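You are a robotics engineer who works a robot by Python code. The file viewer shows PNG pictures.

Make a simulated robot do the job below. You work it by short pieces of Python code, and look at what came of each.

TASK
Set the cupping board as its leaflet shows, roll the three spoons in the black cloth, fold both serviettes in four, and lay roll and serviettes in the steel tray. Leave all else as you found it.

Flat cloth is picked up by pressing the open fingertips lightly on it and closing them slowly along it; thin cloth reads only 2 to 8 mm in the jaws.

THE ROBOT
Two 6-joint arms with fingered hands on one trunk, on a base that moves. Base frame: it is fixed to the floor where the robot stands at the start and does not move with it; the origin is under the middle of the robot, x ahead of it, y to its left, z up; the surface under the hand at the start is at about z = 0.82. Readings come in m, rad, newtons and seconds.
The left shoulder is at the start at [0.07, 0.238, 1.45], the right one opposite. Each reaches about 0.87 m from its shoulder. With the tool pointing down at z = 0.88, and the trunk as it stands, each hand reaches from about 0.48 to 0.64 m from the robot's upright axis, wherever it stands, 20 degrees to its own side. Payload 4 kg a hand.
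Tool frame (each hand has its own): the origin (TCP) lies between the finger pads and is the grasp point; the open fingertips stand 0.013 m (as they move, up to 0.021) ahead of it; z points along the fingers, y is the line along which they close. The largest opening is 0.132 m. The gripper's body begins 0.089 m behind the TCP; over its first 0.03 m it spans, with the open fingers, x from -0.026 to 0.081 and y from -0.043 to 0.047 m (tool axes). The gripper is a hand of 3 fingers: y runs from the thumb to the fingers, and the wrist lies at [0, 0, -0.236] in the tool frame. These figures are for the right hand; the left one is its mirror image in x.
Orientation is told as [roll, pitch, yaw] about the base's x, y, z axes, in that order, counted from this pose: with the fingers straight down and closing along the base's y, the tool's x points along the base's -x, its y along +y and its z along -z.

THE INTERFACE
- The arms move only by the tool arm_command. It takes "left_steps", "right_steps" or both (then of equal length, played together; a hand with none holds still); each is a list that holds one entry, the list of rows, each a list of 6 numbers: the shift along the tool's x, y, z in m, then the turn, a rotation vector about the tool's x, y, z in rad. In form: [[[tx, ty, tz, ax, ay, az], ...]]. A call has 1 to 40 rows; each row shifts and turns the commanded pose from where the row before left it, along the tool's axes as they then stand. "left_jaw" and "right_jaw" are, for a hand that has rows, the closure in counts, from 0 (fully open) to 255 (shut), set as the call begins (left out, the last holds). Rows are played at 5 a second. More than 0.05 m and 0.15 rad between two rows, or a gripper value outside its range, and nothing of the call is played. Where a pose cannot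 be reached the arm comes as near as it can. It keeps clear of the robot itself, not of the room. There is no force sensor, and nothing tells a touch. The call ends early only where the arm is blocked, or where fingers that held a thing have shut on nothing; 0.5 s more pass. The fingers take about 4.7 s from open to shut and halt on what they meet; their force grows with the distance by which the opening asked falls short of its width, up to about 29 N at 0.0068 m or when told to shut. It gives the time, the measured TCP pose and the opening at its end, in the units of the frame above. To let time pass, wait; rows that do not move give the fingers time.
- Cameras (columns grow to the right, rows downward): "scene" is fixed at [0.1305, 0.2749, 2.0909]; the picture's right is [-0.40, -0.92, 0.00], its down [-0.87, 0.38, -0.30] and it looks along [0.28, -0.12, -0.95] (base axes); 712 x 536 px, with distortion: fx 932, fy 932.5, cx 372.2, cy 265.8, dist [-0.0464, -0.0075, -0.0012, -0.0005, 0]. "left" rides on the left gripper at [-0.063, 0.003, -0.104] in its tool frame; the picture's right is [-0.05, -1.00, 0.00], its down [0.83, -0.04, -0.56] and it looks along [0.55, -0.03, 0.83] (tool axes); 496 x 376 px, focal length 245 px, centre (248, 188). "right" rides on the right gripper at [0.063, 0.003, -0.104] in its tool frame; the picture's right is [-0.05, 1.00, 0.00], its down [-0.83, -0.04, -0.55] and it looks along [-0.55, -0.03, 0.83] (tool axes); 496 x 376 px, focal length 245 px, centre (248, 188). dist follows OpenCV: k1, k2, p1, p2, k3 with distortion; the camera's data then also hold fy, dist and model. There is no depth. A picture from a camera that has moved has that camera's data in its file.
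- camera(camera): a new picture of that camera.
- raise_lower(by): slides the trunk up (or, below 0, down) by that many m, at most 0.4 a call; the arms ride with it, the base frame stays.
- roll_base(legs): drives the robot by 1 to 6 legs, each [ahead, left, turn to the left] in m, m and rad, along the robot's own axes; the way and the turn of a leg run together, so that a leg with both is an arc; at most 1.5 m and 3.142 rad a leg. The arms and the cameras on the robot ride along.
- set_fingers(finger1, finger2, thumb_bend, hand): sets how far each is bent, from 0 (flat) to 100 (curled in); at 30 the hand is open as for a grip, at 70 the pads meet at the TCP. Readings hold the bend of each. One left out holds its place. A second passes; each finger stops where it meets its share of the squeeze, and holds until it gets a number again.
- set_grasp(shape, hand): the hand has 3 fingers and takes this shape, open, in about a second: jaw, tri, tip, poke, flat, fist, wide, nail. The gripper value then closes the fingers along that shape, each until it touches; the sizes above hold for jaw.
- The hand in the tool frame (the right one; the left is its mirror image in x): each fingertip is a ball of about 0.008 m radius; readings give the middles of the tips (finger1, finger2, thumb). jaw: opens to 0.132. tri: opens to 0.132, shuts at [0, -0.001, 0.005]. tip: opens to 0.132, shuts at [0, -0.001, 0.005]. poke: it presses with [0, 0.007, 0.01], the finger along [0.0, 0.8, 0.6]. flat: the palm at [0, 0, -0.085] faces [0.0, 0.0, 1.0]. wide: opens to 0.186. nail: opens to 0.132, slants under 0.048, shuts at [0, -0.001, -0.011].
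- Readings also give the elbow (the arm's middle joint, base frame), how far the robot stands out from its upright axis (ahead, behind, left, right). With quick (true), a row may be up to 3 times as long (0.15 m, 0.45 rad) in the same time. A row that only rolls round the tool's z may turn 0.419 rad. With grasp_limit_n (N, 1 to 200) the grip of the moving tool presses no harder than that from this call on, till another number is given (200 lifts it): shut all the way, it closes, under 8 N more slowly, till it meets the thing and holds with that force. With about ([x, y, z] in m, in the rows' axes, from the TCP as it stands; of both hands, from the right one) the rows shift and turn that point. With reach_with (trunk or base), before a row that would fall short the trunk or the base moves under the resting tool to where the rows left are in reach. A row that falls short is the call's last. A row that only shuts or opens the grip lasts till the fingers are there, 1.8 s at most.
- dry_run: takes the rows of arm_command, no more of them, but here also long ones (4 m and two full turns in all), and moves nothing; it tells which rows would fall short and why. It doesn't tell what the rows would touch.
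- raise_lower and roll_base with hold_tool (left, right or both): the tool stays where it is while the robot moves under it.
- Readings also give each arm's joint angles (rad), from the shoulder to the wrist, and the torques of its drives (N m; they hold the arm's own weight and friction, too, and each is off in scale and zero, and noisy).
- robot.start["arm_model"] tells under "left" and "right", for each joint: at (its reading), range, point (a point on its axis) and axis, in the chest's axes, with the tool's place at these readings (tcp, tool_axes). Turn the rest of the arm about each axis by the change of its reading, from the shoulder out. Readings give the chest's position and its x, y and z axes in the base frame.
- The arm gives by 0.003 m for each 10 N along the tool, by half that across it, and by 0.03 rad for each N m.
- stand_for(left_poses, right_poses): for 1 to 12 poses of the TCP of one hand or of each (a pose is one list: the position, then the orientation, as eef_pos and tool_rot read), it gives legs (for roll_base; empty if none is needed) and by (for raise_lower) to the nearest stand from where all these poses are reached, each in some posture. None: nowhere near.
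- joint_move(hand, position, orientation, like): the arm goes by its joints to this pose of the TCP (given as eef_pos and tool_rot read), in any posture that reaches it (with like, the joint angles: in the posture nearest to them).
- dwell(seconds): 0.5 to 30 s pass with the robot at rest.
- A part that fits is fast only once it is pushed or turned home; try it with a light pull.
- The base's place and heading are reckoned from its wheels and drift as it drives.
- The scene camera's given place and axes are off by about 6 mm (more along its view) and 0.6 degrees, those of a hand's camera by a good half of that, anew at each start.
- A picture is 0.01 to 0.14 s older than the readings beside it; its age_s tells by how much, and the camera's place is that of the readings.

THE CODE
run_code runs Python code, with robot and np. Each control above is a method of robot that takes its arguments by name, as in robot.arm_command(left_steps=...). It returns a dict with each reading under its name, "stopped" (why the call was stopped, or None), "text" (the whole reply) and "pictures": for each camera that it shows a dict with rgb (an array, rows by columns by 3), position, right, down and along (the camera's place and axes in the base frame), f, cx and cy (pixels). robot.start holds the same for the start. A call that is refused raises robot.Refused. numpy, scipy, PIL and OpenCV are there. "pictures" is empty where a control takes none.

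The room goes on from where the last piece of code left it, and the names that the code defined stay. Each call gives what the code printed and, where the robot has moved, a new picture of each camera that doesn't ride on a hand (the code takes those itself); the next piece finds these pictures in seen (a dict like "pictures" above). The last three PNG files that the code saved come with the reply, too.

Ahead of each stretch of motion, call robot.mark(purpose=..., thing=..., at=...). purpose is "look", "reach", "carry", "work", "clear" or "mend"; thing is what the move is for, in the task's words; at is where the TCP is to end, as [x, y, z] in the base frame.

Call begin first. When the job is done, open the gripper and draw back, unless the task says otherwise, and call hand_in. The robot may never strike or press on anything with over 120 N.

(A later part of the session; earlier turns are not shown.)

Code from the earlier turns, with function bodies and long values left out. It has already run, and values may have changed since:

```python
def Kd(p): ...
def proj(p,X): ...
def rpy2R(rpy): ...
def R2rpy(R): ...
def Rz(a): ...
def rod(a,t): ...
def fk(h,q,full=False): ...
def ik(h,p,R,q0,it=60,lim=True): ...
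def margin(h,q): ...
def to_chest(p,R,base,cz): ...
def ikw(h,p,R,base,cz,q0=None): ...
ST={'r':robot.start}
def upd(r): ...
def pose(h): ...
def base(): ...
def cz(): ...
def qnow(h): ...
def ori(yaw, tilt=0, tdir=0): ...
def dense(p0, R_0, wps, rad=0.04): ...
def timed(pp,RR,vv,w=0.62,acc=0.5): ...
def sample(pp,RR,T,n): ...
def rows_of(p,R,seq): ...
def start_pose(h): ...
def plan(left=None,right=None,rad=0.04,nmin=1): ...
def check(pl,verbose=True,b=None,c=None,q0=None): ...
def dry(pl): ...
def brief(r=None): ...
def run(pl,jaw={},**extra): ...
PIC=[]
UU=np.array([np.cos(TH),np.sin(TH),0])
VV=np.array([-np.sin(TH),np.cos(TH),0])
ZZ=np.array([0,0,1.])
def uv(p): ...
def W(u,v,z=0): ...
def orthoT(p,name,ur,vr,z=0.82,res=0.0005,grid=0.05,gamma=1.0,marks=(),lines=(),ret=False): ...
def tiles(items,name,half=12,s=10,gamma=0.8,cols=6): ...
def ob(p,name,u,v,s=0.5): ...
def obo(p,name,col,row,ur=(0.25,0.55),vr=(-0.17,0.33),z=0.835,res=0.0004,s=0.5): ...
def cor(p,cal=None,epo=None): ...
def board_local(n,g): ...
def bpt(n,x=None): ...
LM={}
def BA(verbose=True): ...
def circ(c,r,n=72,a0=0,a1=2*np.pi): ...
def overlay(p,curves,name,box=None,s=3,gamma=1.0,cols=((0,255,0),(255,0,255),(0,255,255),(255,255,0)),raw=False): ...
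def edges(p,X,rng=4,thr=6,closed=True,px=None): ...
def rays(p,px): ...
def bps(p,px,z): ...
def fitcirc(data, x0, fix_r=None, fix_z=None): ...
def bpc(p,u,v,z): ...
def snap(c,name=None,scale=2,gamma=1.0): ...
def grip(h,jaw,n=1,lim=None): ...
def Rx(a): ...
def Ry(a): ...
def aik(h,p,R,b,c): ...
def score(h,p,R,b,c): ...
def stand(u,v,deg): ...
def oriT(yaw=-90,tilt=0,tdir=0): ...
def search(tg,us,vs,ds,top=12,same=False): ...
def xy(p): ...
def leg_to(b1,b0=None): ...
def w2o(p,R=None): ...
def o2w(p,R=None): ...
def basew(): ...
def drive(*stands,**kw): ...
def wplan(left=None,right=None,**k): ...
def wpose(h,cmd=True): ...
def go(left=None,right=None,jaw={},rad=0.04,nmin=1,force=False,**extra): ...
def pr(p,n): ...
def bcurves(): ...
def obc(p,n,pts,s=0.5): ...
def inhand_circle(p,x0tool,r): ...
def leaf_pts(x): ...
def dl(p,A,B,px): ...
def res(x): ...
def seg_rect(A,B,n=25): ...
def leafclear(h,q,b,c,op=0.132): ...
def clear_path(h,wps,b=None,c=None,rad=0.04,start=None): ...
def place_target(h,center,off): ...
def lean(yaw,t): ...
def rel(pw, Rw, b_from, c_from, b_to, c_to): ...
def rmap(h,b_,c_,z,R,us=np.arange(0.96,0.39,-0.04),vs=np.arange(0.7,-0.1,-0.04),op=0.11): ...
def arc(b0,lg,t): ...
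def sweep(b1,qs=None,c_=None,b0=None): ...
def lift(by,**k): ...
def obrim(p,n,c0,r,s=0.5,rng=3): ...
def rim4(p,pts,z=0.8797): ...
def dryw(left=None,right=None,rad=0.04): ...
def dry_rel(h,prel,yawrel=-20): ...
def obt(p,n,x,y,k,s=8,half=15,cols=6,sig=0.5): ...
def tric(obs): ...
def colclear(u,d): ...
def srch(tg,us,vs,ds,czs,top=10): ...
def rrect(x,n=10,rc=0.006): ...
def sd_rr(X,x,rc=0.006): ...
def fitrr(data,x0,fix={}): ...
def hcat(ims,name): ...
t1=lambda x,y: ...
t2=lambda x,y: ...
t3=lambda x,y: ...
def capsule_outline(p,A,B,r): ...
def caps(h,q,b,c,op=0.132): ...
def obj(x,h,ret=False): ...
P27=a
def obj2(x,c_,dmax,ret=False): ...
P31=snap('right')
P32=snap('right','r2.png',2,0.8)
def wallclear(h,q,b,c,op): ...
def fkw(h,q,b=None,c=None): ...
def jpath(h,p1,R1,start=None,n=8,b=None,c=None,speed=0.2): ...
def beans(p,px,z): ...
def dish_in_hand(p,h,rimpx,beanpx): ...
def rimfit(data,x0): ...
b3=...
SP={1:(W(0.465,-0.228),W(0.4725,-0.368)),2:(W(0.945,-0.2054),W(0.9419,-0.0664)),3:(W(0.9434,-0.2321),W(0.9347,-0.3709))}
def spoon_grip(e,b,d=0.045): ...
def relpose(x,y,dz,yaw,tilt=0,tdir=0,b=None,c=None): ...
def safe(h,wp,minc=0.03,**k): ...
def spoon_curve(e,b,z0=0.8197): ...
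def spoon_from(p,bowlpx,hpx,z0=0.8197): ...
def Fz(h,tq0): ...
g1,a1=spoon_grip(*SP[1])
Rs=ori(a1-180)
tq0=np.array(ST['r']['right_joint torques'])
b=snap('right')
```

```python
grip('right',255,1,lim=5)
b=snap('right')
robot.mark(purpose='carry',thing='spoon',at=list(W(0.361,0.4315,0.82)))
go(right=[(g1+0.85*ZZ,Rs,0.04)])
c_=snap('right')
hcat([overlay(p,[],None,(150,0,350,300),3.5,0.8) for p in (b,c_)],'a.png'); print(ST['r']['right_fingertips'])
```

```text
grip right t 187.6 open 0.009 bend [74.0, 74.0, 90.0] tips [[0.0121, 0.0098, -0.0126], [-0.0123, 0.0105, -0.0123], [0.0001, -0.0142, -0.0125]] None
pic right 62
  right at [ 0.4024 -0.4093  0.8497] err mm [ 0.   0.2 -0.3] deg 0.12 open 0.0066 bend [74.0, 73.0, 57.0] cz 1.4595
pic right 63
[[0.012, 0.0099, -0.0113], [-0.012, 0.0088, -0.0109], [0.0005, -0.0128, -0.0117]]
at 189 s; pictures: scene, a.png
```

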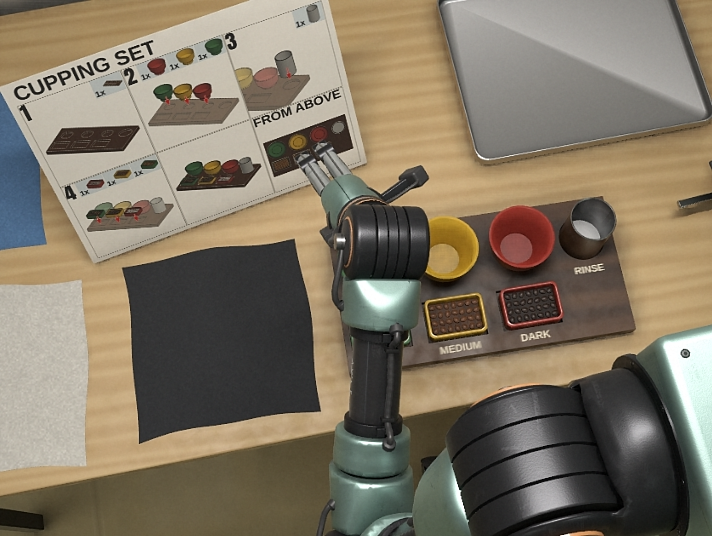

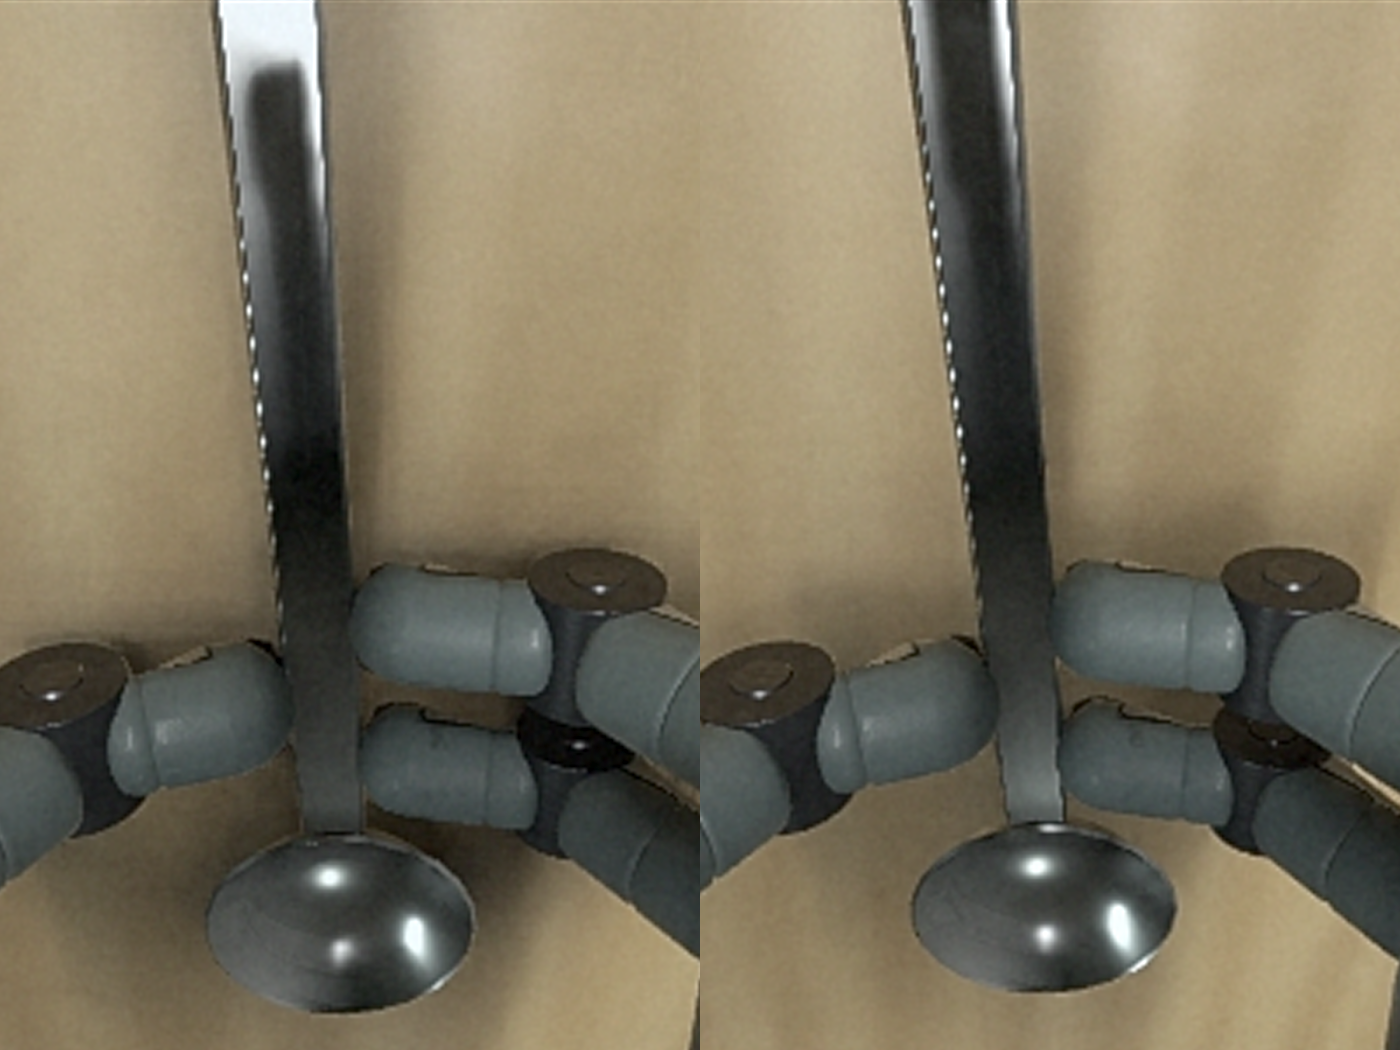

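```python
KU=0.370; KB=W(KU,0.3865); KG=W(KU,0.4315); RK=oriT(-90)
SK=stand(-0.10,0.30,42)
ph,Rh=rel(KG+0.935*ZZ,RK,SK,cz(),basew(),cz()); print(uv(ph),np.degrees(R2rpy(Rh)),aik('right',KG+0.82*ZZ,RK,SK,cz()))
wp=[(g1+0.9*ZZ,Rs,0.1),(ph,Rh,0.12)]
safe('right',wp); sweep(SK,{'right':aik('right',ph,Rh,basew(),cz())})
go(right=wp)
assert ST['r']['right_opening']>0.003
drive(SK); print(ST['r']['right_opening'])
a=snap('right'); overlay(a,[spoon_curve(KB+0.139*VV,KB)]+bcurves()+[[LM[k] for k in ('kFL','kFR','kNL','kNR')]],'a.png',None,3,0.6)
```

```text
[ 0.4824 -0.2635] [   0.        0.     -142.4947] [ 0.1016 -0.0474  0.      1.278  -0.0462 -1.3818  0.7467]
right rows 10 margin 0.11 leaflet (0.436, 'cam', [0.482, -0.264])
base [ 0.038 -0.063] col 0.260 | l tcp [0.47 0.25] z 1.09 leaf (0.193, 'f1') wall 0.47 | r tcp [ 0.48 -0.26] z 0.94 leaf (0.436, 'cam') wall 0.45
base [0.033 0.003] col 0.252 | l tcp [0.42 0.37] z 1.09 leaf (0.215, 'f1') wall 0.52 | r tcp [ 0.5  -0.14] z 0.94 leaf (0.324, 'cam') wall 0.43
base [0.02  0.068] col 0.252 | l tcp [0.37 0.48] z 1.09 leaf (0.249, 'f1') wall 0.58 | r tcp [ 0.5  -0.02] z 0.94 leaf (0.231, 'cam') wall 0.43
base [0.001 0.131] col 0.259 | l tcp [0.3  0.58] z 1.09 leaf (0.3, 'f1') wall 0.65 | r tcp [0.49 0.09] z 0.94 leaf (0.145, 'f1') wall 0.44
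base [-0.026  0.191] col 0.272 | l tcp [0.22 0.67] z 1.09 leaf (0.388, 'f1') wall 0.74 | r tcp [0.46 0.21] z 0.94 leaf (0.105, 'f1') wall 0.46
base [-0.06   0.248] col 0.293 | l tcp [0.13 0.75] z 1.09 leaf (0.496, 'f2') wall 0.84 | r tcp [0.42 0.32] z 0.94 leaf (0.118, 'f1') wall 0.50
base [-0.1  0.3] col 0.320 | l tcp [0.03 0.82] z 1.09 leaf (0.594, 'f2') wall 0.94 | r tcp [0.37 0.43] z 0.94 leaf (0.143, 'f1') wall 0.55
  right at [ 0.4262 -0.354   0.9349] err mm [-0.5  1.1 -0.1] deg 0.39 open 0.0064 bend [74.0, 73.0, 57.0] cz 1.4595
legs [[0.009 0.396 0.697]] stopped None now [-0.0907  0.3095] deg 39.9 ep 12 t 194.2
0.0059
pic right 64
at 194 s; pictures: scene, a.png
```

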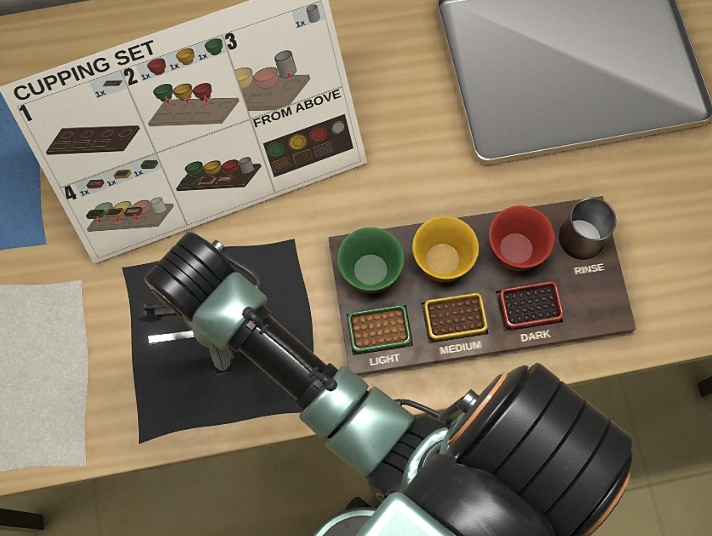

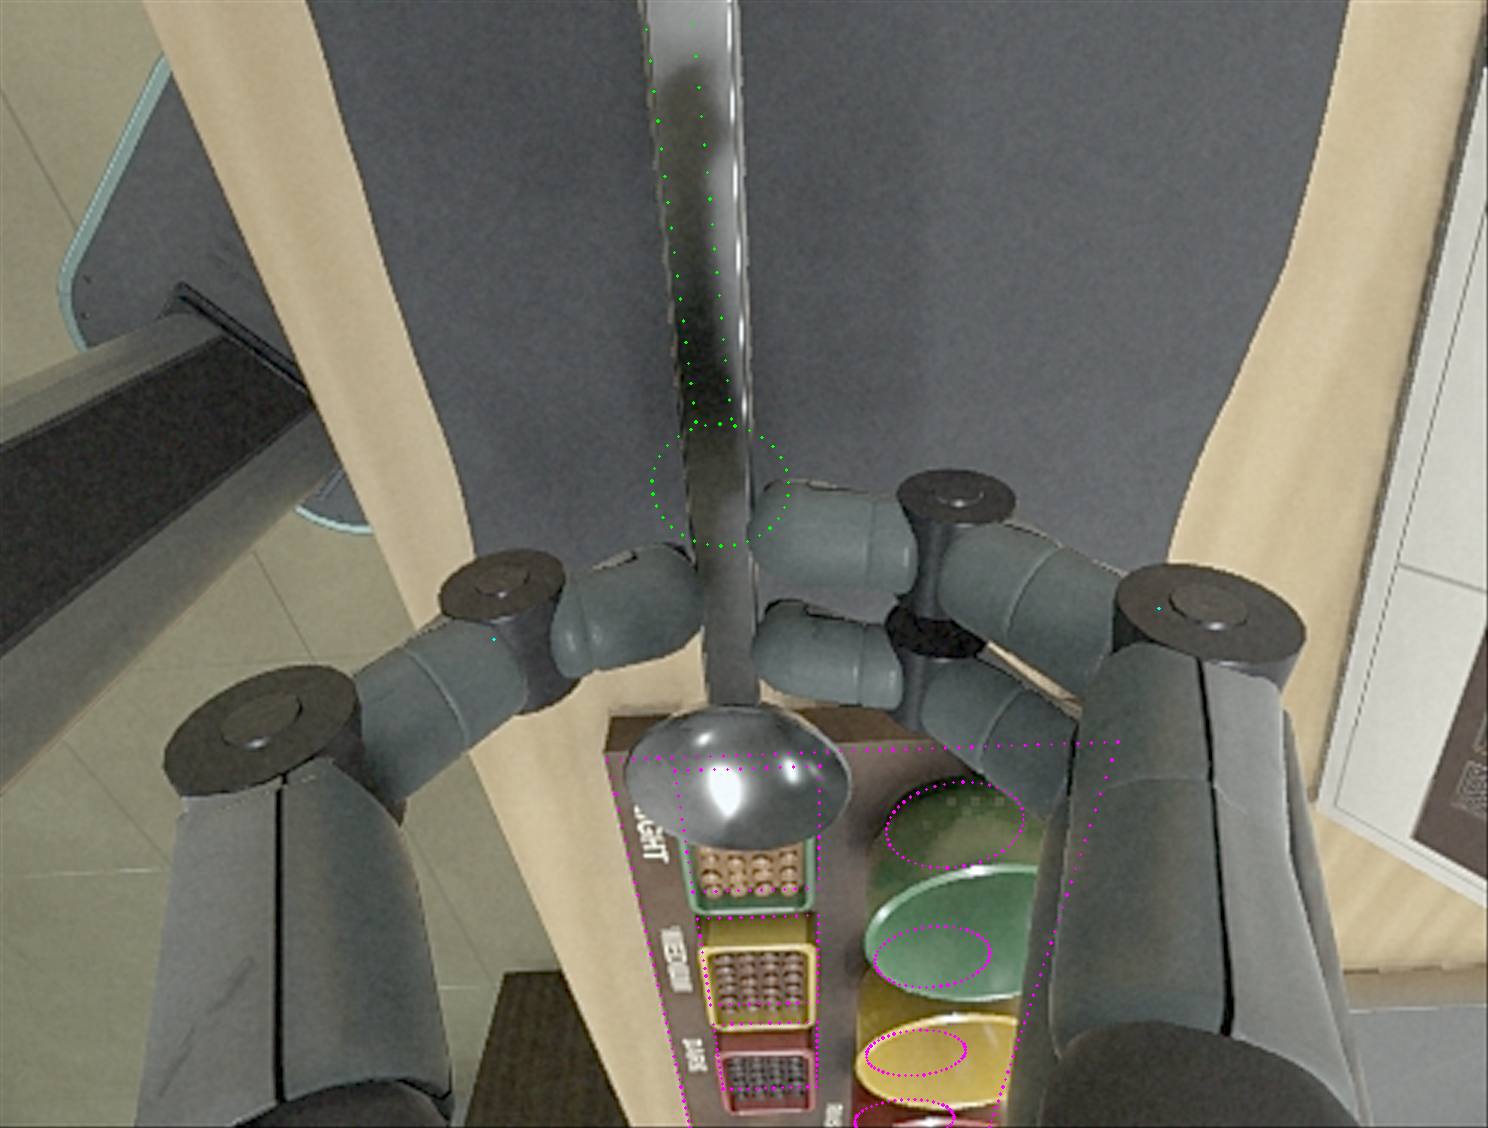

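```python
ob(a,'BNL',603/3,752/3); ob(a,'lJ',1334/3,808/3,1.0)
KGc=KG+0.002*VV
go(right=[(KGc+0.855*ZZ,RK,0.12),(KGc+0.8215*ZZ,RK,0.04)],rad=0.005)
b=snap('right')
robot.mark(purpose='clear',thing='spoon',at=list(KG+0.9*ZZ))
grip('right',205,1)
c_=snap('right')
hcat([overlay(p,[spoon_curve(KB+0.139*VV,KB,0.8215)],None,(150,0,350,320),3.3,0.6) for p in (b,c_)],'a.png')
```

```text
right at [0.4539 0.3493 0.8216] err mm [ 0.9 -1.2  0.1] deg 0.21 open 0.0059 bend [74.0, 74.0, 57.0] cz 1.4595
pic right 65
 grip right t 197.5 open 0.024 bend [68.0, 67.0, 51.0] tips [[0.0118, 0.0214, -0.0108], [-0.0116, 0.0208, -0.0106], [0.0001, -0.0221, -0.0119]] None
pic right 66
at 198 s; pictures: scene, a.png
```

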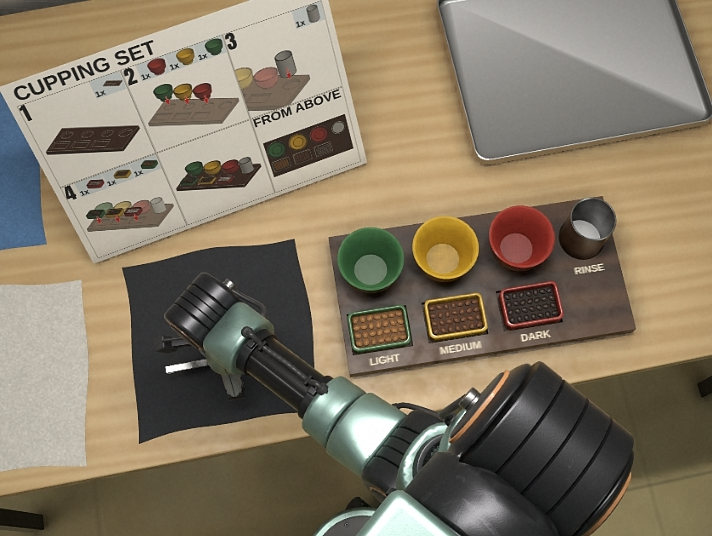

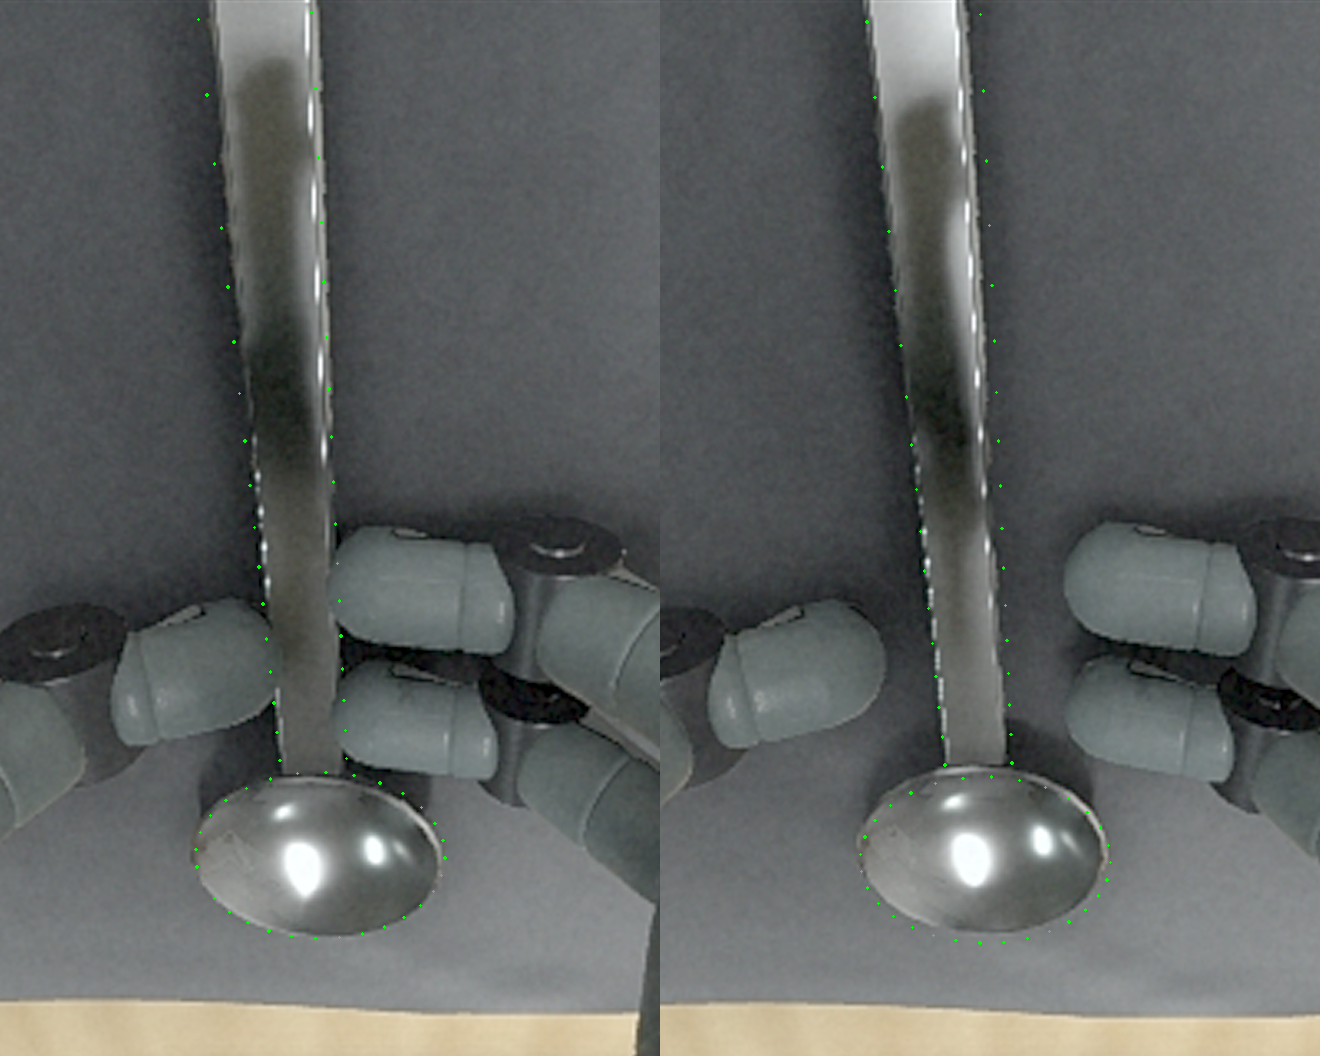

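```python
SF=stand(0.178,-0.135,45); CF=1.305
g3,a3=spoon_grip(*SP[3],d=0.039); R3s=ori(a3-180); g2,a2=spoon_grip(*SP[2],d=0.039); R2s=ori(a2+180); print(a3,a2,colclear(0.178,45))
for g,R in ((g3,R3s),(g2,R2s),(g2,ori(a2))):
    for z in (0.8165,0.87,0.935):
        q=aik('right',g+z*ZZ,R,SF,CF); print(z,q,round(wallclear('right',q,SF,CF,0.03),3))
FP=relpose(0.58,-0.29,0.935-CF,-90-45,b=np.array(SF),c=CF); print(uv(FP[0]),aik('right',*FP,SF,CF),leafclear('right',aik('right',*FP,SF,CF),SF,CF,0.03))
wp=[(KG+0.88*ZZ,RK,0.1),(KG+0.985*ZZ,RK,0.2)]
safe('right',wp); sweep(SF,{'right':aik('right',*wp[-1][:2],basew(),cz())})
```

```text
73.84338605040767 -101.29239225032958 0.03618019484660537
0.8165 [ 0.2605  0.9277  0.      0.8621  0.9057 -1.3906  0.2897] -0.009
0.87 [ 0.178   1.0456  0.      1.0341  1.0283 -1.4729  0.3873] -0.009
0.935 [ 0.1166  1.1981  0.      1.1683  1.1839 -1.5384  0.4744] -0.009
0.8165 [ 0.7212  0.5018  0.      0.6646  0.371  -1.4571 -2.7691] -0.006
0.87 [ 0.6838  0.5455  0.      0.8796  0.4136 -1.6329 -2.7163] -0.006
0.935 [ 0.7068  0.5901  0.      1.0325  0.449  -1.8045 -2.6765] -0.006
0.8165 [ 0.7212  0.5018  0.      0.6646  0.3731 -1.4618  0.3722] -0.015
0.87 [ 0.6838  0.5455  0.      0.8796  0.416  -1.6375  0.4255] -0.015
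0.935 [ 0.7068  0.5901  0.      1.0325  0.4516 -1.8089  0.4657] -0.015
[0.7932 0.0701] [ 0.6269  0.1278  0.      1.3722  0.1158 -2.0023  0.7587] (0.07, 'cam')
right rows 7 margin 0.04 leaflet (0.106, 'f1', [0.37, 0.433])
base [-0.091  0.31 ] col 0.315 | l tcp [0.05 0.82] z 1.09 leaf (0.572, 'f2') wall 0.91 | r tcp [0.37 0.43] z 0.99 leaf (0.167, 'f1') wall 0.55
base [-0.049  0.234] col 0.271 | l tcp [0.09 0.75] z 1.09 leaf (0.524, 'f2') wall 0.88 | r tcp [0.41 0.36] z 0.99 leaf (0.144, 'f1') wall 0.51
base [-0.006  0.159] col 0.226 | l tcp [0.12 0.68] z 1.09 leaf (0.482, 'f1') wall 0.84 | r tcp [0.45 0.3 ] z 0.99 leaf (0.119, 'f1') wall 0.47
base [0.039 0.084] col 0.181 | l tcp [0.16 0.6 ] z 1.09 leaf (0.439, 'f1') wall 0.81 | r tcp [0.49 0.23] z 0.99 leaf (0.094, 'f1') wall 0.43
base [0.084 0.01 ] col 0.134 | l tcp [0.2  0.53] z 1.09 leaf (0.404, 'f1') wall 0.77 | r tcp [0.54 0.16] z 0.99 leaf (0.071, 'f1') wall 0.38
base [ 0.13  -0.063] col 0.085 | l tcp [0.24 0.46] z 1.09 leaf (0.381, 'f1') wall 0.73 | r tcp [0.58 0.09] z 0.99 leaf (0.092, 'f1') wall 0.34
base [ 0.178 -0.135] col 0.036 | l tcp [0.28 0.39] z 1.09 leaf (0.359, 'f1') wall 0.69 | r tcp [0.63 0.03] z 0.99 leaf (0.148, 'f1') wall 0.29
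at 198 s; pictures: none, as the robot has not moved
```

```python
wp=[(KG+0.88*ZZ,RK,0.1),(KG+0.975*ZZ,RK,0.2)]
go(right=wp)
a=snap('right'); PK1=a
robot.mark(purpose='reach',thing='spoon',at=list(g3+0.8165*ZZ))
drive(SF)
a=snap('right'); overlay(a,bcurves(),'a.png',None,2,0.6)
pg=g3-0.022*UU+(0.872+cz()-CF)*ZZ
wp=[(W(0.80,-0.12,1.02),ori(-95)),(pg,R3s)]
safe('right',wp,rad=0.08); dryw(right=wp,rad=0.08)
```

```text
right at [0.4527 0.3477 0.9751] err mm [ 0.1 -0.8  0.1] deg 0.21 open 0.0242 bend [68.0, 67.0, 51.0] cz 1.4595
pic right 67
legs [[-0.101 -0.51   0.09 ]] stopped None now [ 0.1788 -0.133 ] deg 45.4 ep 13 t 202.5
pic right 68
right rows 14 margin 0.09 leaflet (0.148, 'cam', [0.634, 0.025])
14 every row is in reach
at 203 s; pictures: scene, a.png
```

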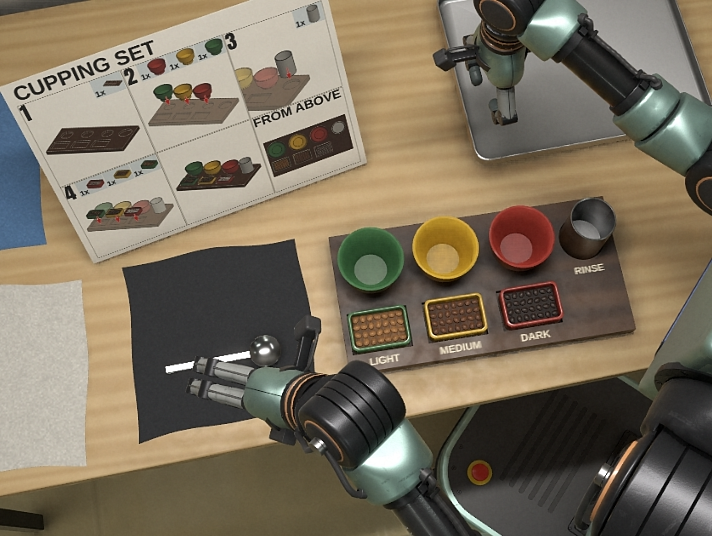

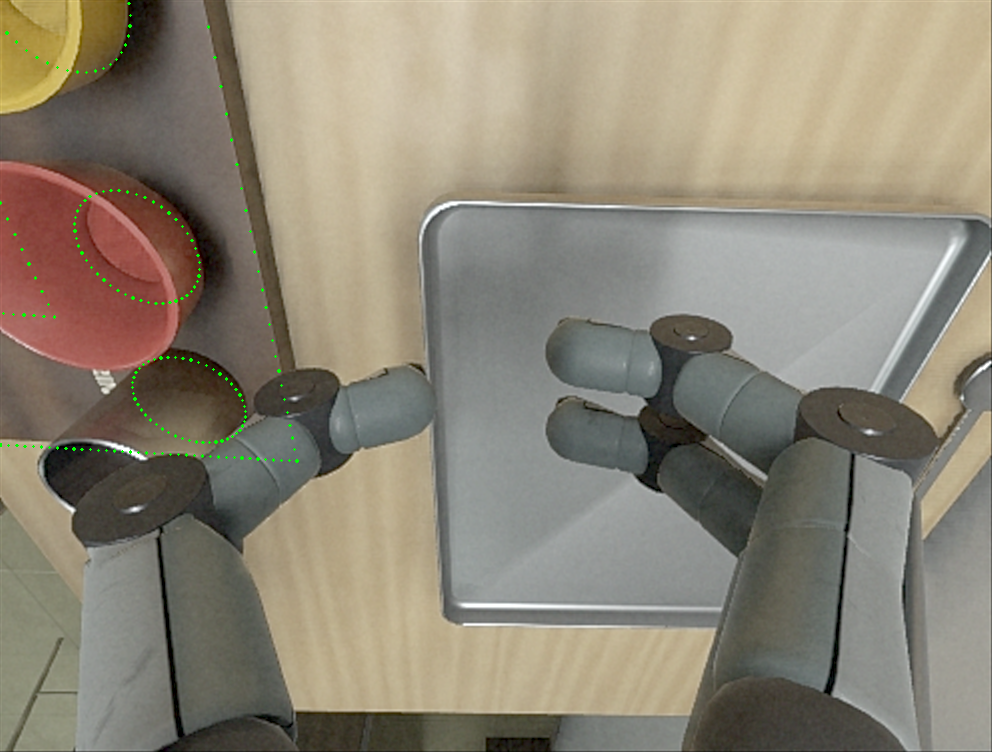

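```python
go(right=wp,rad=0.08)
lift(CF-cz())
a=snap('right'); overlay(a,[spoon_curve(*SP[3]),np.linspace(W(0.986,-0.56,0.82),W(0.986,0,0.82),60)],'a.png',None,3,0.8); print(wpose('right',False)[0],wpose('left',False)[0])
```

```text
right at [ 0.8387 -0.5088  1.025 ] err mm [ 1.1 -1.8 -1.5] deg 0.18 open 0.0242 bend [68.0, 67.0, 51.0] cz 1.4595
trunk 1.3052 None [-0.751, 0.189]
pic right 69
[ 0.8212 -0.5248  0.872 ] [0.3506 0.3262 0.9352]
at 209 s; pictures: scene, a.png
```

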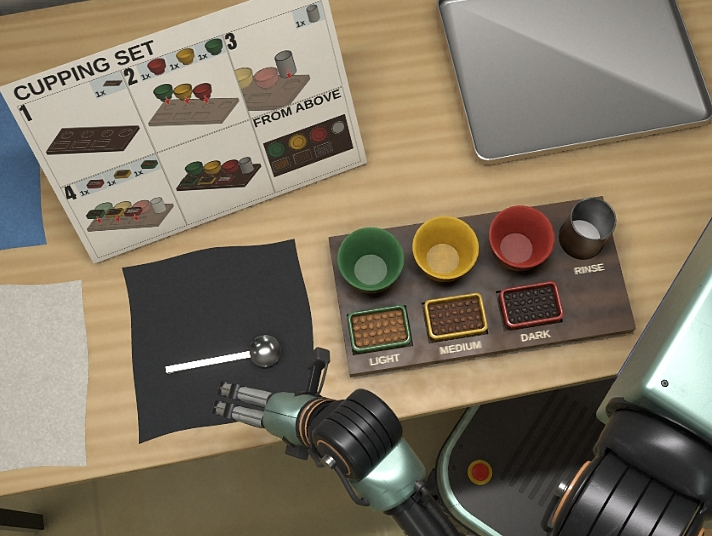

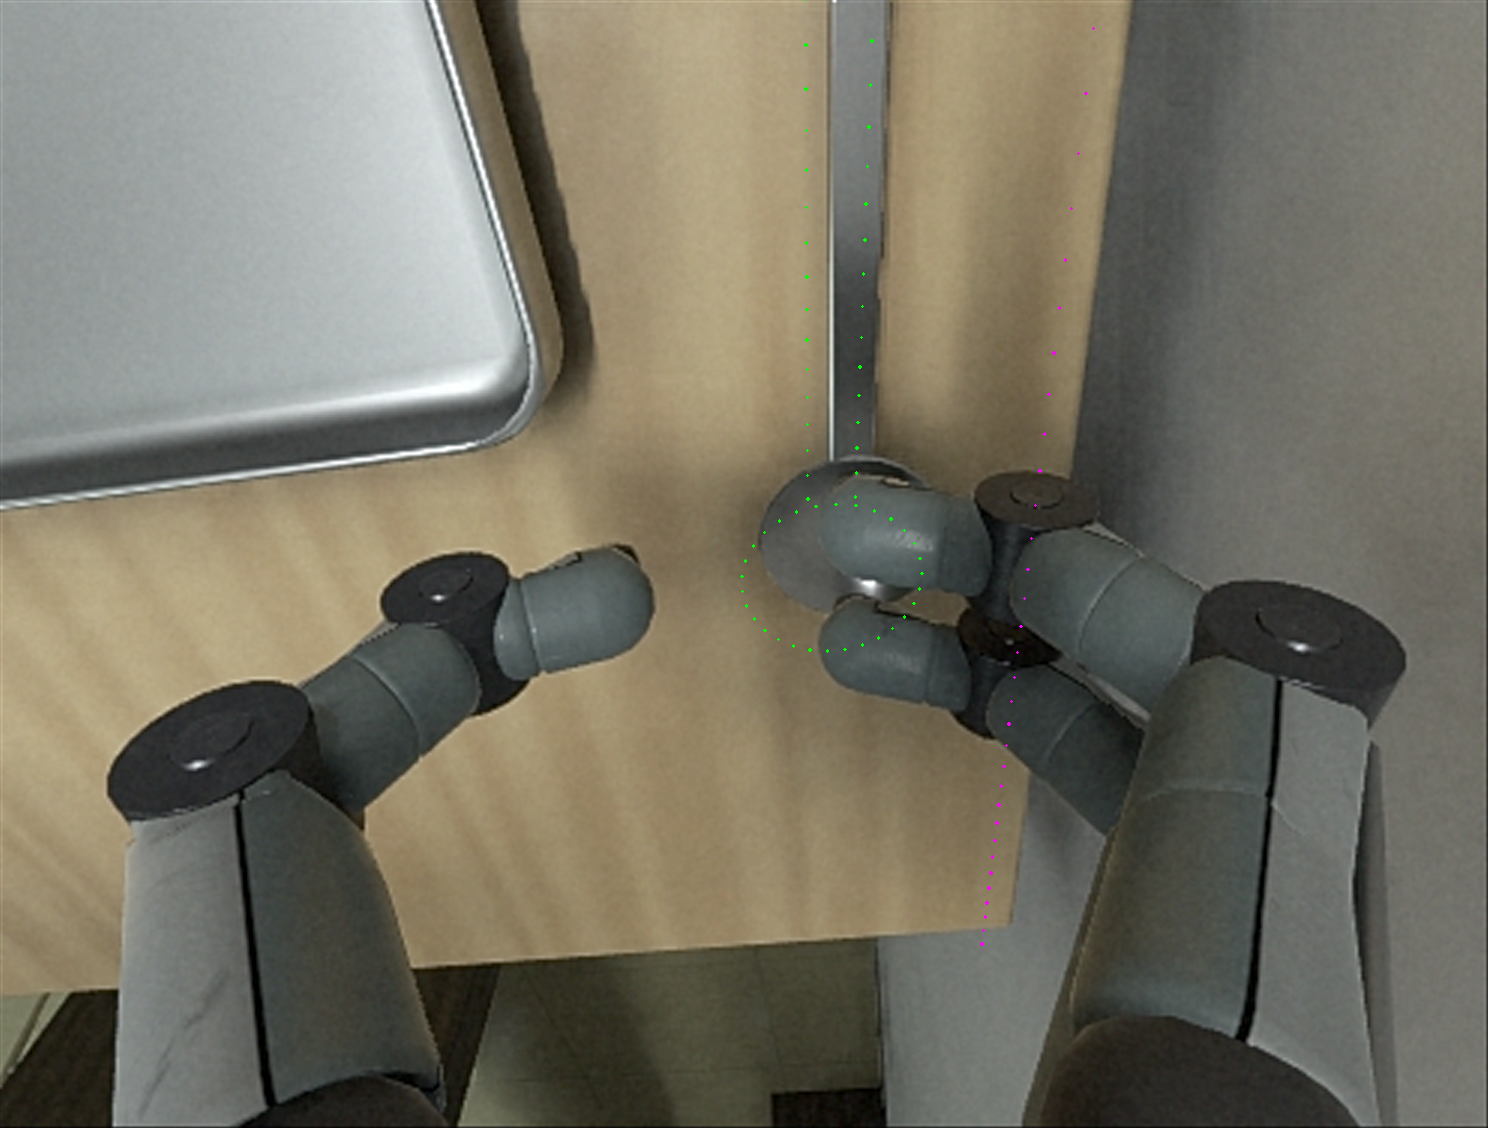

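```python
P69=a
ob(P27,'tFR',350/3,762/3,0.7); ob(P69,'tFR',1010/3,925/3,0.5)
ob(P27,'s3B',774.5/3,690/3,0.5); ob(P31,'s3B',*proj(cor(P31),b3[:3])[0],0.5); LM['s3B']=b3[:3].copy()
x=fitcirc([(a,np.array([(759,540),(855,456),(790,478),(790,597),(915,476)])/3)],np.r_[b3[:3],0.022],fix_z=0.83); ob(a,'s3B',*proj(cor(a),x[:3])[0],0.5)
x=fitcirc([(PIC[68],np.array([(177,320),(100,368),(20,163),(120,212)])/2)],np.r_[bpt('C3')[:2],0.892,0.0447],fix_z=0.8922); print(x[:2]-bpt('C3')[:2])
BA()
print(uv(LM['tFR']),uv(LM['s3B']))
SP[3]=spoon_from(a,np.array([(759,540),(855,456),(790,478),(790,597),(915,476)])/3,np.array([(832,10),(888,10)])/3); print([uv(p) for p in SP[3]])
for z in (0.84,0.845,0.85):
    print(z,'P69 far rim',[uv(p).round(4) for p in bps(a,np.array([(436,0),(480,165),(528,330)])/3,z)],'right rim',uv(bpc(a,0,512/3,z)).round(4),'| P31',[uv(p).round(4) for p in bps(P31,np.array([(830,0),(380,226)])/2,z)],'P32',[uv(p).round(4) for p in bps(P32,np.array([(990,79),(310,372)])/2,z)])
# finger outline in tool frame
def tool_pt(p,u,v,x0):
    pt,Rt=p['tcp']; q=dict(p); q['ep']=0; o,r=rays(q,[[u,v]]); o=Rt.T@(o-pt); r=Rt.T@r[0]; return o+r*(x0-o[0])/r[0]
for nm,px,x0 in (('thumb distal',(443,590),0.0095),('thumb mid',(205,745),0.011),('f1 distal',(1037,497),0.0215),('f1 mid',(1300,628),0.023)): print(nm,tool_pt(a,px[0]/3,px[1]/3,x0))
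print('thumb distal r',np.linalg.norm(tool_pt(a,381/3,597/3,0.0095)-tool_pt(a,443/3,590/3,0.0095)),'mid r',np.linalg.norm(tool_pt(a,107/3,780/3,0.011)-tool_pt(a,205/3,745/3,0.011)))
```

```text
fit [ 0.8388 -0.5546  0.83    0.0214] inl 1.0
fit [ 0.443  -0.081   0.8922  0.044 ] inl 1.0
[0.0037 0.0062]
rms 0.5
scene [-1.8 -1.8  1.7 -2.3 -5.2  0.2] sd [3.  3.7 1.3 2.8 2.2 0.8]
left [-2.8 -3.4 -0.3 -2.2  1.5 -1.6] sd [0.2 0.8 1.1 1.  0.9 1.1]
right [ 1.3 -4.1 -4.6  2.4  0.6  2.3] sd [0.3 0.8 1.1 0.9 0.9 0.9]
board [ 0.4075  0.0721 -0.0324  0.8409  0.8193  0.1054  0.0422  0.1506 -0.1557 -0.0449  0.      0.0833  0.0582  0.4004  0.2   ] sd [0.0002 0.0002 0.0008 0.0014 0.0015]
{1: array([-0.0029, -0.0026, -0.0019]), 2: array([-0.0024, -0.0054, -0.0059]), 3: array([ 0.    ,  0.    , -0.0088]), 4: array([-0.0044, -0.003 , -0.0119]), 5: array([-0.0087, -0.0005, -0.0124]), 6: array([-0.    , -0.    , -0.0131]), 7: array([-0.0048, -0.0017, -0.0142]), 8: array([-0.    , -0.    , -0.0151]), 9: array([-0.0055, -0.0034, -0.0163]), 10: array([-0.0071,  0.001 , -0.0222]), 11: array([ 0.    , -0.    , -0.0232]), 12: array([ 0.0024, -0.0009, -0.0249]), 13: array([-0.0121, -0.0038, -0.0347])}
big [(6, 'sp1', array([-1.4, -0.7]))]
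[ 0.9881 -0.5632] [ 0.934  -0.3713]
fit [ 0.8307 -0.5659  0.83    0.0214] inl 1.0
[array([ 0.9436, -0.2329]), array([ 0.9339, -0.3715])]
0.84 P69 far rim [array([ 0.8769, -0.263 ]), array([ 0.8763, -0.2847]), array([ 0.8764, -0.3119])] right rim [ 0.7525 -0.3352] | P31 [array([0.8761, 0.0125]), array([ 0.8806, -0.2995])] P32 [array([ 0.8761, -0.0605]), array([ 0.8782, -0.2806])]
0.845 P69 far rim [array([ 0.8785, -0.2636]), array([ 0.878 , -0.2845]), array([ 0.878 , -0.3106])] right rim [ 0.7587 -0.3331] | P31 [array([0.8753, 0.0099]), array([ 0.8797, -0.2978])] P32 [array([ 0.8741, -0.0644]), array([ 0.8761, -0.2772])]
0.85 P69 far rim [array([ 0.8802, -0.2641]), array([ 0.8796, -0.2842]), array([ 0.8797, -0.3094])] right rim [ 0.7649 -0.331 ] | P31 [array([0.8745, 0.0073]), array([ 0.8789, -0.2961])] P32 [array([ 0.8722, -0.0683]), array([ 0.8741, -0.2738])]
thumb distal [ 0.0095 -0.0411 -0.0196]
thumb mid [ 0.011  -0.0567 -0.0495]
f1 distal [ 0.0215  0.0408 -0.0211]
f1 mid [ 0.023   0.0554 -0.0509]
thumb distal r 0.00864899466332451 mid r 0.00889296871803045
at 209 s; pictures: none, as the robot has not moved
```

```python
import inspect
brief()
print(SP)
```

```text
t 208.9 stopped None base [0.1546, -0.1677, 0.596] cz 1.3052 out [0.5, 0.27, 0.42, 0.74]
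  left [0.3485, 0.3318, 0.9352] [0.586, -0.124, -0.632] open 0.0909 bend [43.0, 43.0, 42.0] q [-0.246, 0.367, 0.0, 2.354, 0.157, -1.506, 0.616]
  right [0.8379, -0.5086, 0.872] [0.0, -0.002, -1.833] open 0.0242 bend [68.0, 67.0, 51.0] q [-0.03, 1.162, 0.0, 1.176, 1.199, -1.389, 0.492]
{1: (array([ 0.402 , -0.3231,  0.    ]), array([ 0.3813, -0.4606,  0.    ])), 2: (array([ 0.8776, -0.4061,  0.    ]), array([ 0.9049, -0.2698,  0.    ])), 3: (array([ 0.8703, -0.4326,  0.    ]), array([ 0.8307, -0.5659,  0.    ]))}
at 209 s; pictures: none, as the robot has not moved
```

```python
a=snap('right'); s=snap('scene')
g3,a3=spoon_grip(*SP[3],d=0.039)
print(uv(g3),a3, uv(wpose('right')[0]),wpose('right')[0])
overlay(a,[spoon_curve(*SP[3]),[g3+0.826*ZZ],spoon_curve(*SP[2])],'a.png',s=2,gamma=0.7)
overlay(s,[spoon_curve(*SP[3]),spoon_curve(*SP[2])],'s.png',s=1.6,gamma=0.7)
```

```text
pic right 70
pic scene 71
[ 0.9367 -0.3326] 73.44025039349238 [ 0.9107 -0.346 ] [ 0.8135 -0.5359  0.872 ]
at 209 s; pictures: a.png, s.png
```

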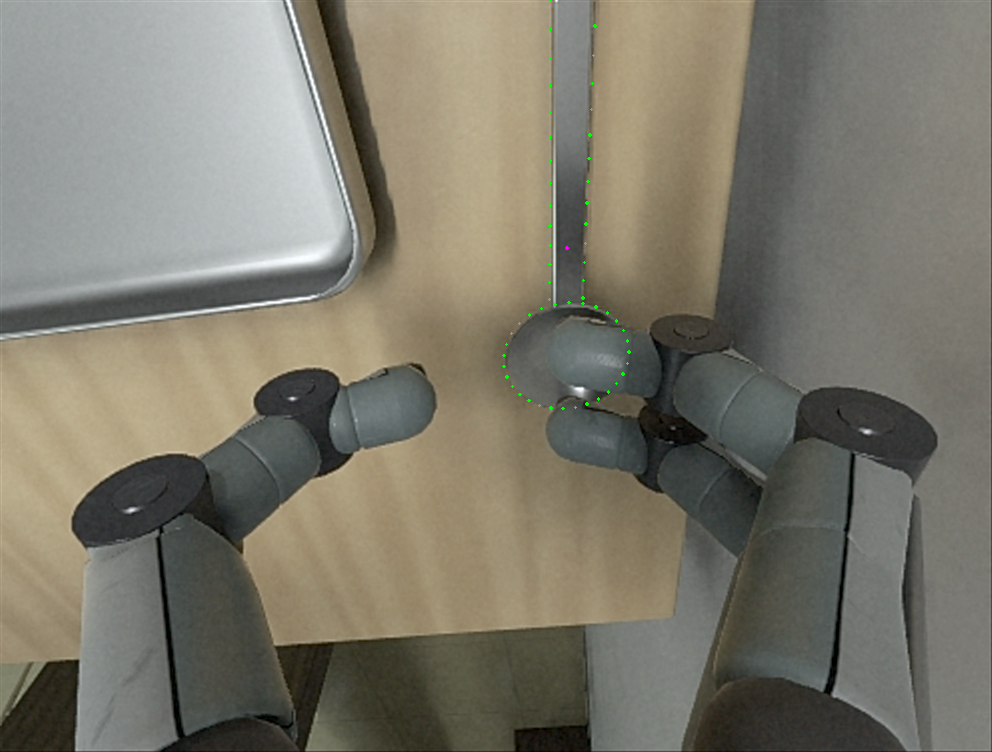

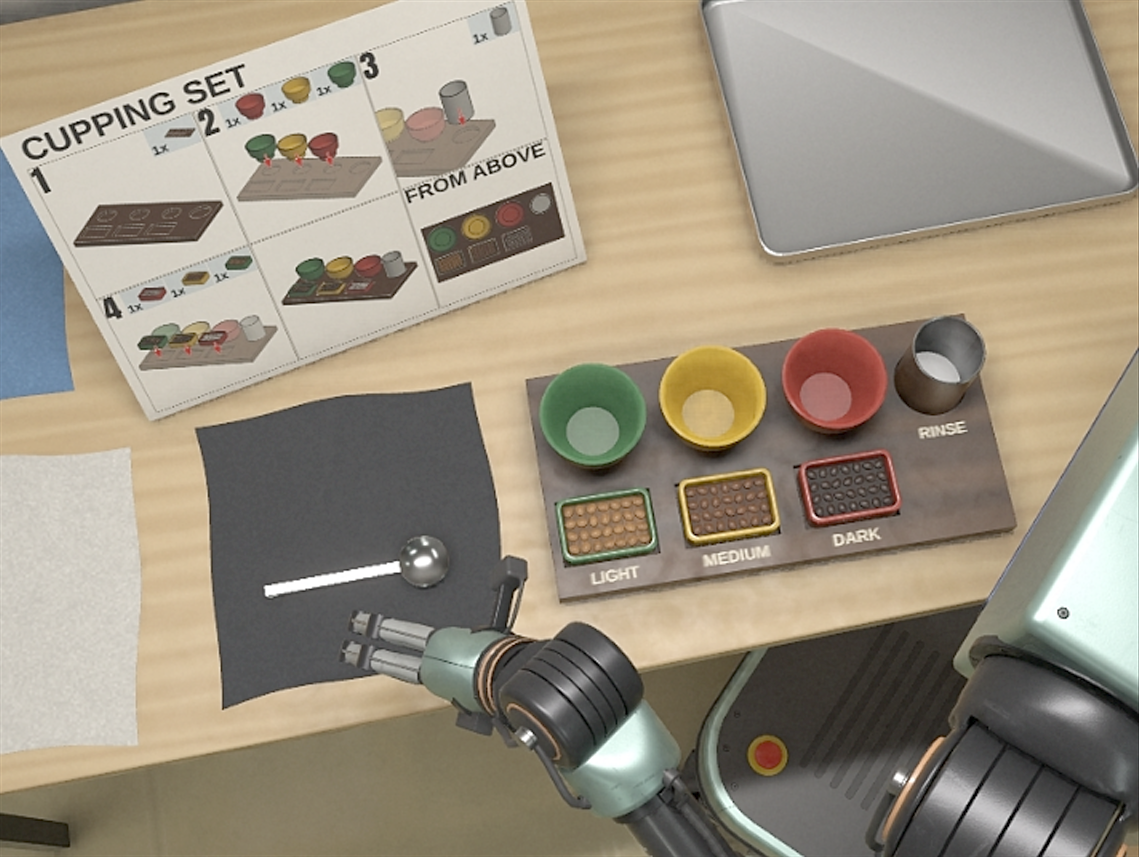

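```python
g3,a3=spoon_grip(*SP[3],d=0.040); R3=ori(a3-180)
G3=g3+0.0007*UU
wp=[(G3+0.848*ZZ,R3,0.08),(G3+0.826*ZZ,R3,0.05),(G3+0.8152*ZZ,R3,0.025)]
safe('right',wp,rad=0.015,op=0.03)
robot.mark(purpose='reach',thing='spoon',at=(G3+0.8155*ZZ).tolist())
tq0=np.array(ST['r'].get('right_joint torques',np.zeros(7))) if 'right_joint torques' in ST['r'] else None
r=go(right=wp,jaw={'right':211},rad=0.015)
brief(); print(wpose('right',False)[0]-(G3+0.8152*ZZ))
a=snap('right'); overlay(a,[spoon_curve(*SP[3]),[g3+0.826*ZZ]],'a.png',s=2,gamma=0.7)
```

```text
right rows 7 margin 0.56 leaflet (0.506, 'cam', [0.919, -0.342])
  right at [ 0.8674 -0.4989  0.8167] err mm [0.6 0.4 1.5] deg 0.17 open 0.024 bend [68.0, 69.0, 53.0] cz 1.3053
t 210.7 stopped None base [0.1546, -0.1677, 0.596] cz 1.3053 out [0.5, 0.27, 0.42, 0.74]
  left [0.3479, 0.3323, 0.9343] [0.586, -0.124, -0.632] open 0.0909 bend [43.0, 43.0, 42.0] q [-0.246, 0.367, 0.0, 2.353, 0.157, -1.504, 0.616]
  right [0.8674, -0.4989, 0.8167] [0.002, -0.002, -1.824] open 0.024 bend [68.0, 69.0, 53.0] q [0.307, 0.911, 0.0, 0.826, 0.871, -1.395, 0.276]
[0.0006 0.0004 0.0015]
pic right 72
at 211 s; pictures: scene, a.png
```

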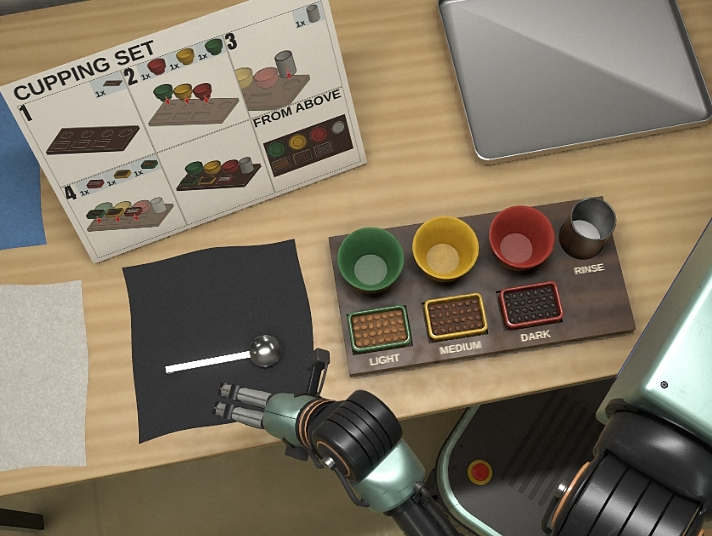

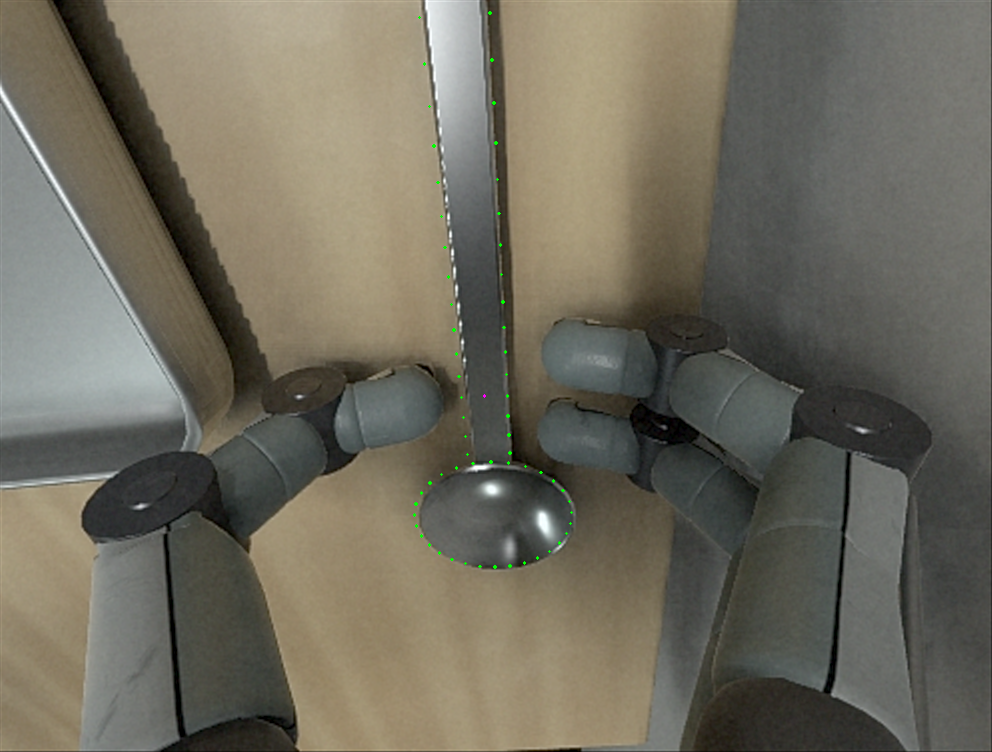

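```python
SPL=stand(-0.25,0.22,45)
pl_=G3+0.93*ZZ
for z in (0.925,0.935,0.95):
    q=aik('right',G3+z*ZZ,R3,basew(),cz()); print(z,None if q is None else (q.round(2),margin('right',q).round(2)))
q=aik('right',pl_,R3,basew(),cz())
sweep(SPL,{'right':q})
p1,R1=rel(pl_,R3,basew(),cz(),SPL,cz()); print(uv(p1),p1[2])
for mid in [W(0.44,0.25,0.925)]:
    wp=[(mid,RK,0.25),(xy(KG)+0.90*ZZ,RK,0.2),(xy(KG)+0.86*ZZ,RK,0.1)]
    try: safe('right',wp,b=np.array(SPL),c=cz(),start=(p1,R1),op=0.02,rad=0.06)
    except AssertionError as e: print('fail',e)
```

```text
0.925 (array([ 0.17,  1.15,  0.  ,  1.14,  1.12, -1.55,  0.46]), array([1.32, 1.32, 1.1 , 1.74, 0.46, 2.54]))
0.935 (array([ 0.16,  1.17,  0.  ,  1.15,  1.14, -1.56,  0.47]), array([1.31, 1.34, 1.12, 1.72, 0.44, 2.53]))
0.95 (array([ 0.15,  1.2 ,  0.  ,  1.18,  1.17, -1.58,  0.48]), array([1.31, 1.36, 1.14, 1.69, 0.43, 2.52]))
base [ 0.176 -0.136] col 0.038 | l tcp [0.28 0.39] z 0.94 leaf (0.285, 'f1') wall 0.69 | r tcp [ 0.94 -0.33] z 0.93 leaf (0.497, 'cam') wall -0.02
base [ 0.105 -0.077] col 0.109 | l tcp [0.21 0.45] z 0.94 leaf (0.337, 'f1') wall 0.76 | r tcp [ 0.87 -0.27] z 0.93 leaf (0.418, 'cam') wall 0.05
base [ 0.034 -0.017] col 0.180 | l tcp [0.14 0.51] z 0.94 leaf (0.393, 'f1') wall 0.84 | r tcp [ 0.8  -0.21] z 0.93 leaf (0.344, 'cam') wall 0.12
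base [-0.037  0.042] col 0.251 | l tcp [0.06 0.57] z 0.94 leaf (0.458, 'f1') wall 0.91 | r tcp [ 0.72 -0.15] z 0.93 leaf (0.277, 'cam') wall 0.19
base [-0.108  0.101] col 0.322 | l tcp [-0.01  0.63] z 0.94 leaf (0.532, 'f1') wall 0.98 | r tcp [ 0.65 -0.09] z 0.93 leaf (0.225, 'cam') wall 0.27
base [-0.179  0.161] col 0.393 | l tcp [-0.08  0.69] z 0.94 leaf (0.611, 'f1') wall 1.05 | r tcp [ 0.58 -0.03] z 0.93 leaf (0.197, 'cam') wall 0.34
base [-0.25  0.22] col 0.464 | l tcp [-0.15  0.75] z 0.94 leaf (0.685, 'cam') wall 1.12 | r tcp [0.51 0.03] z 0.93 leaf (0.169, 'f1') wall 0.41
[0.5119 0.0284] 0.93
right rows 14 margin 0.07 leaflet (0.135, 'f1', [0.474, 0.145])
at 211 s; pictures: none, as the robot has not moved
```

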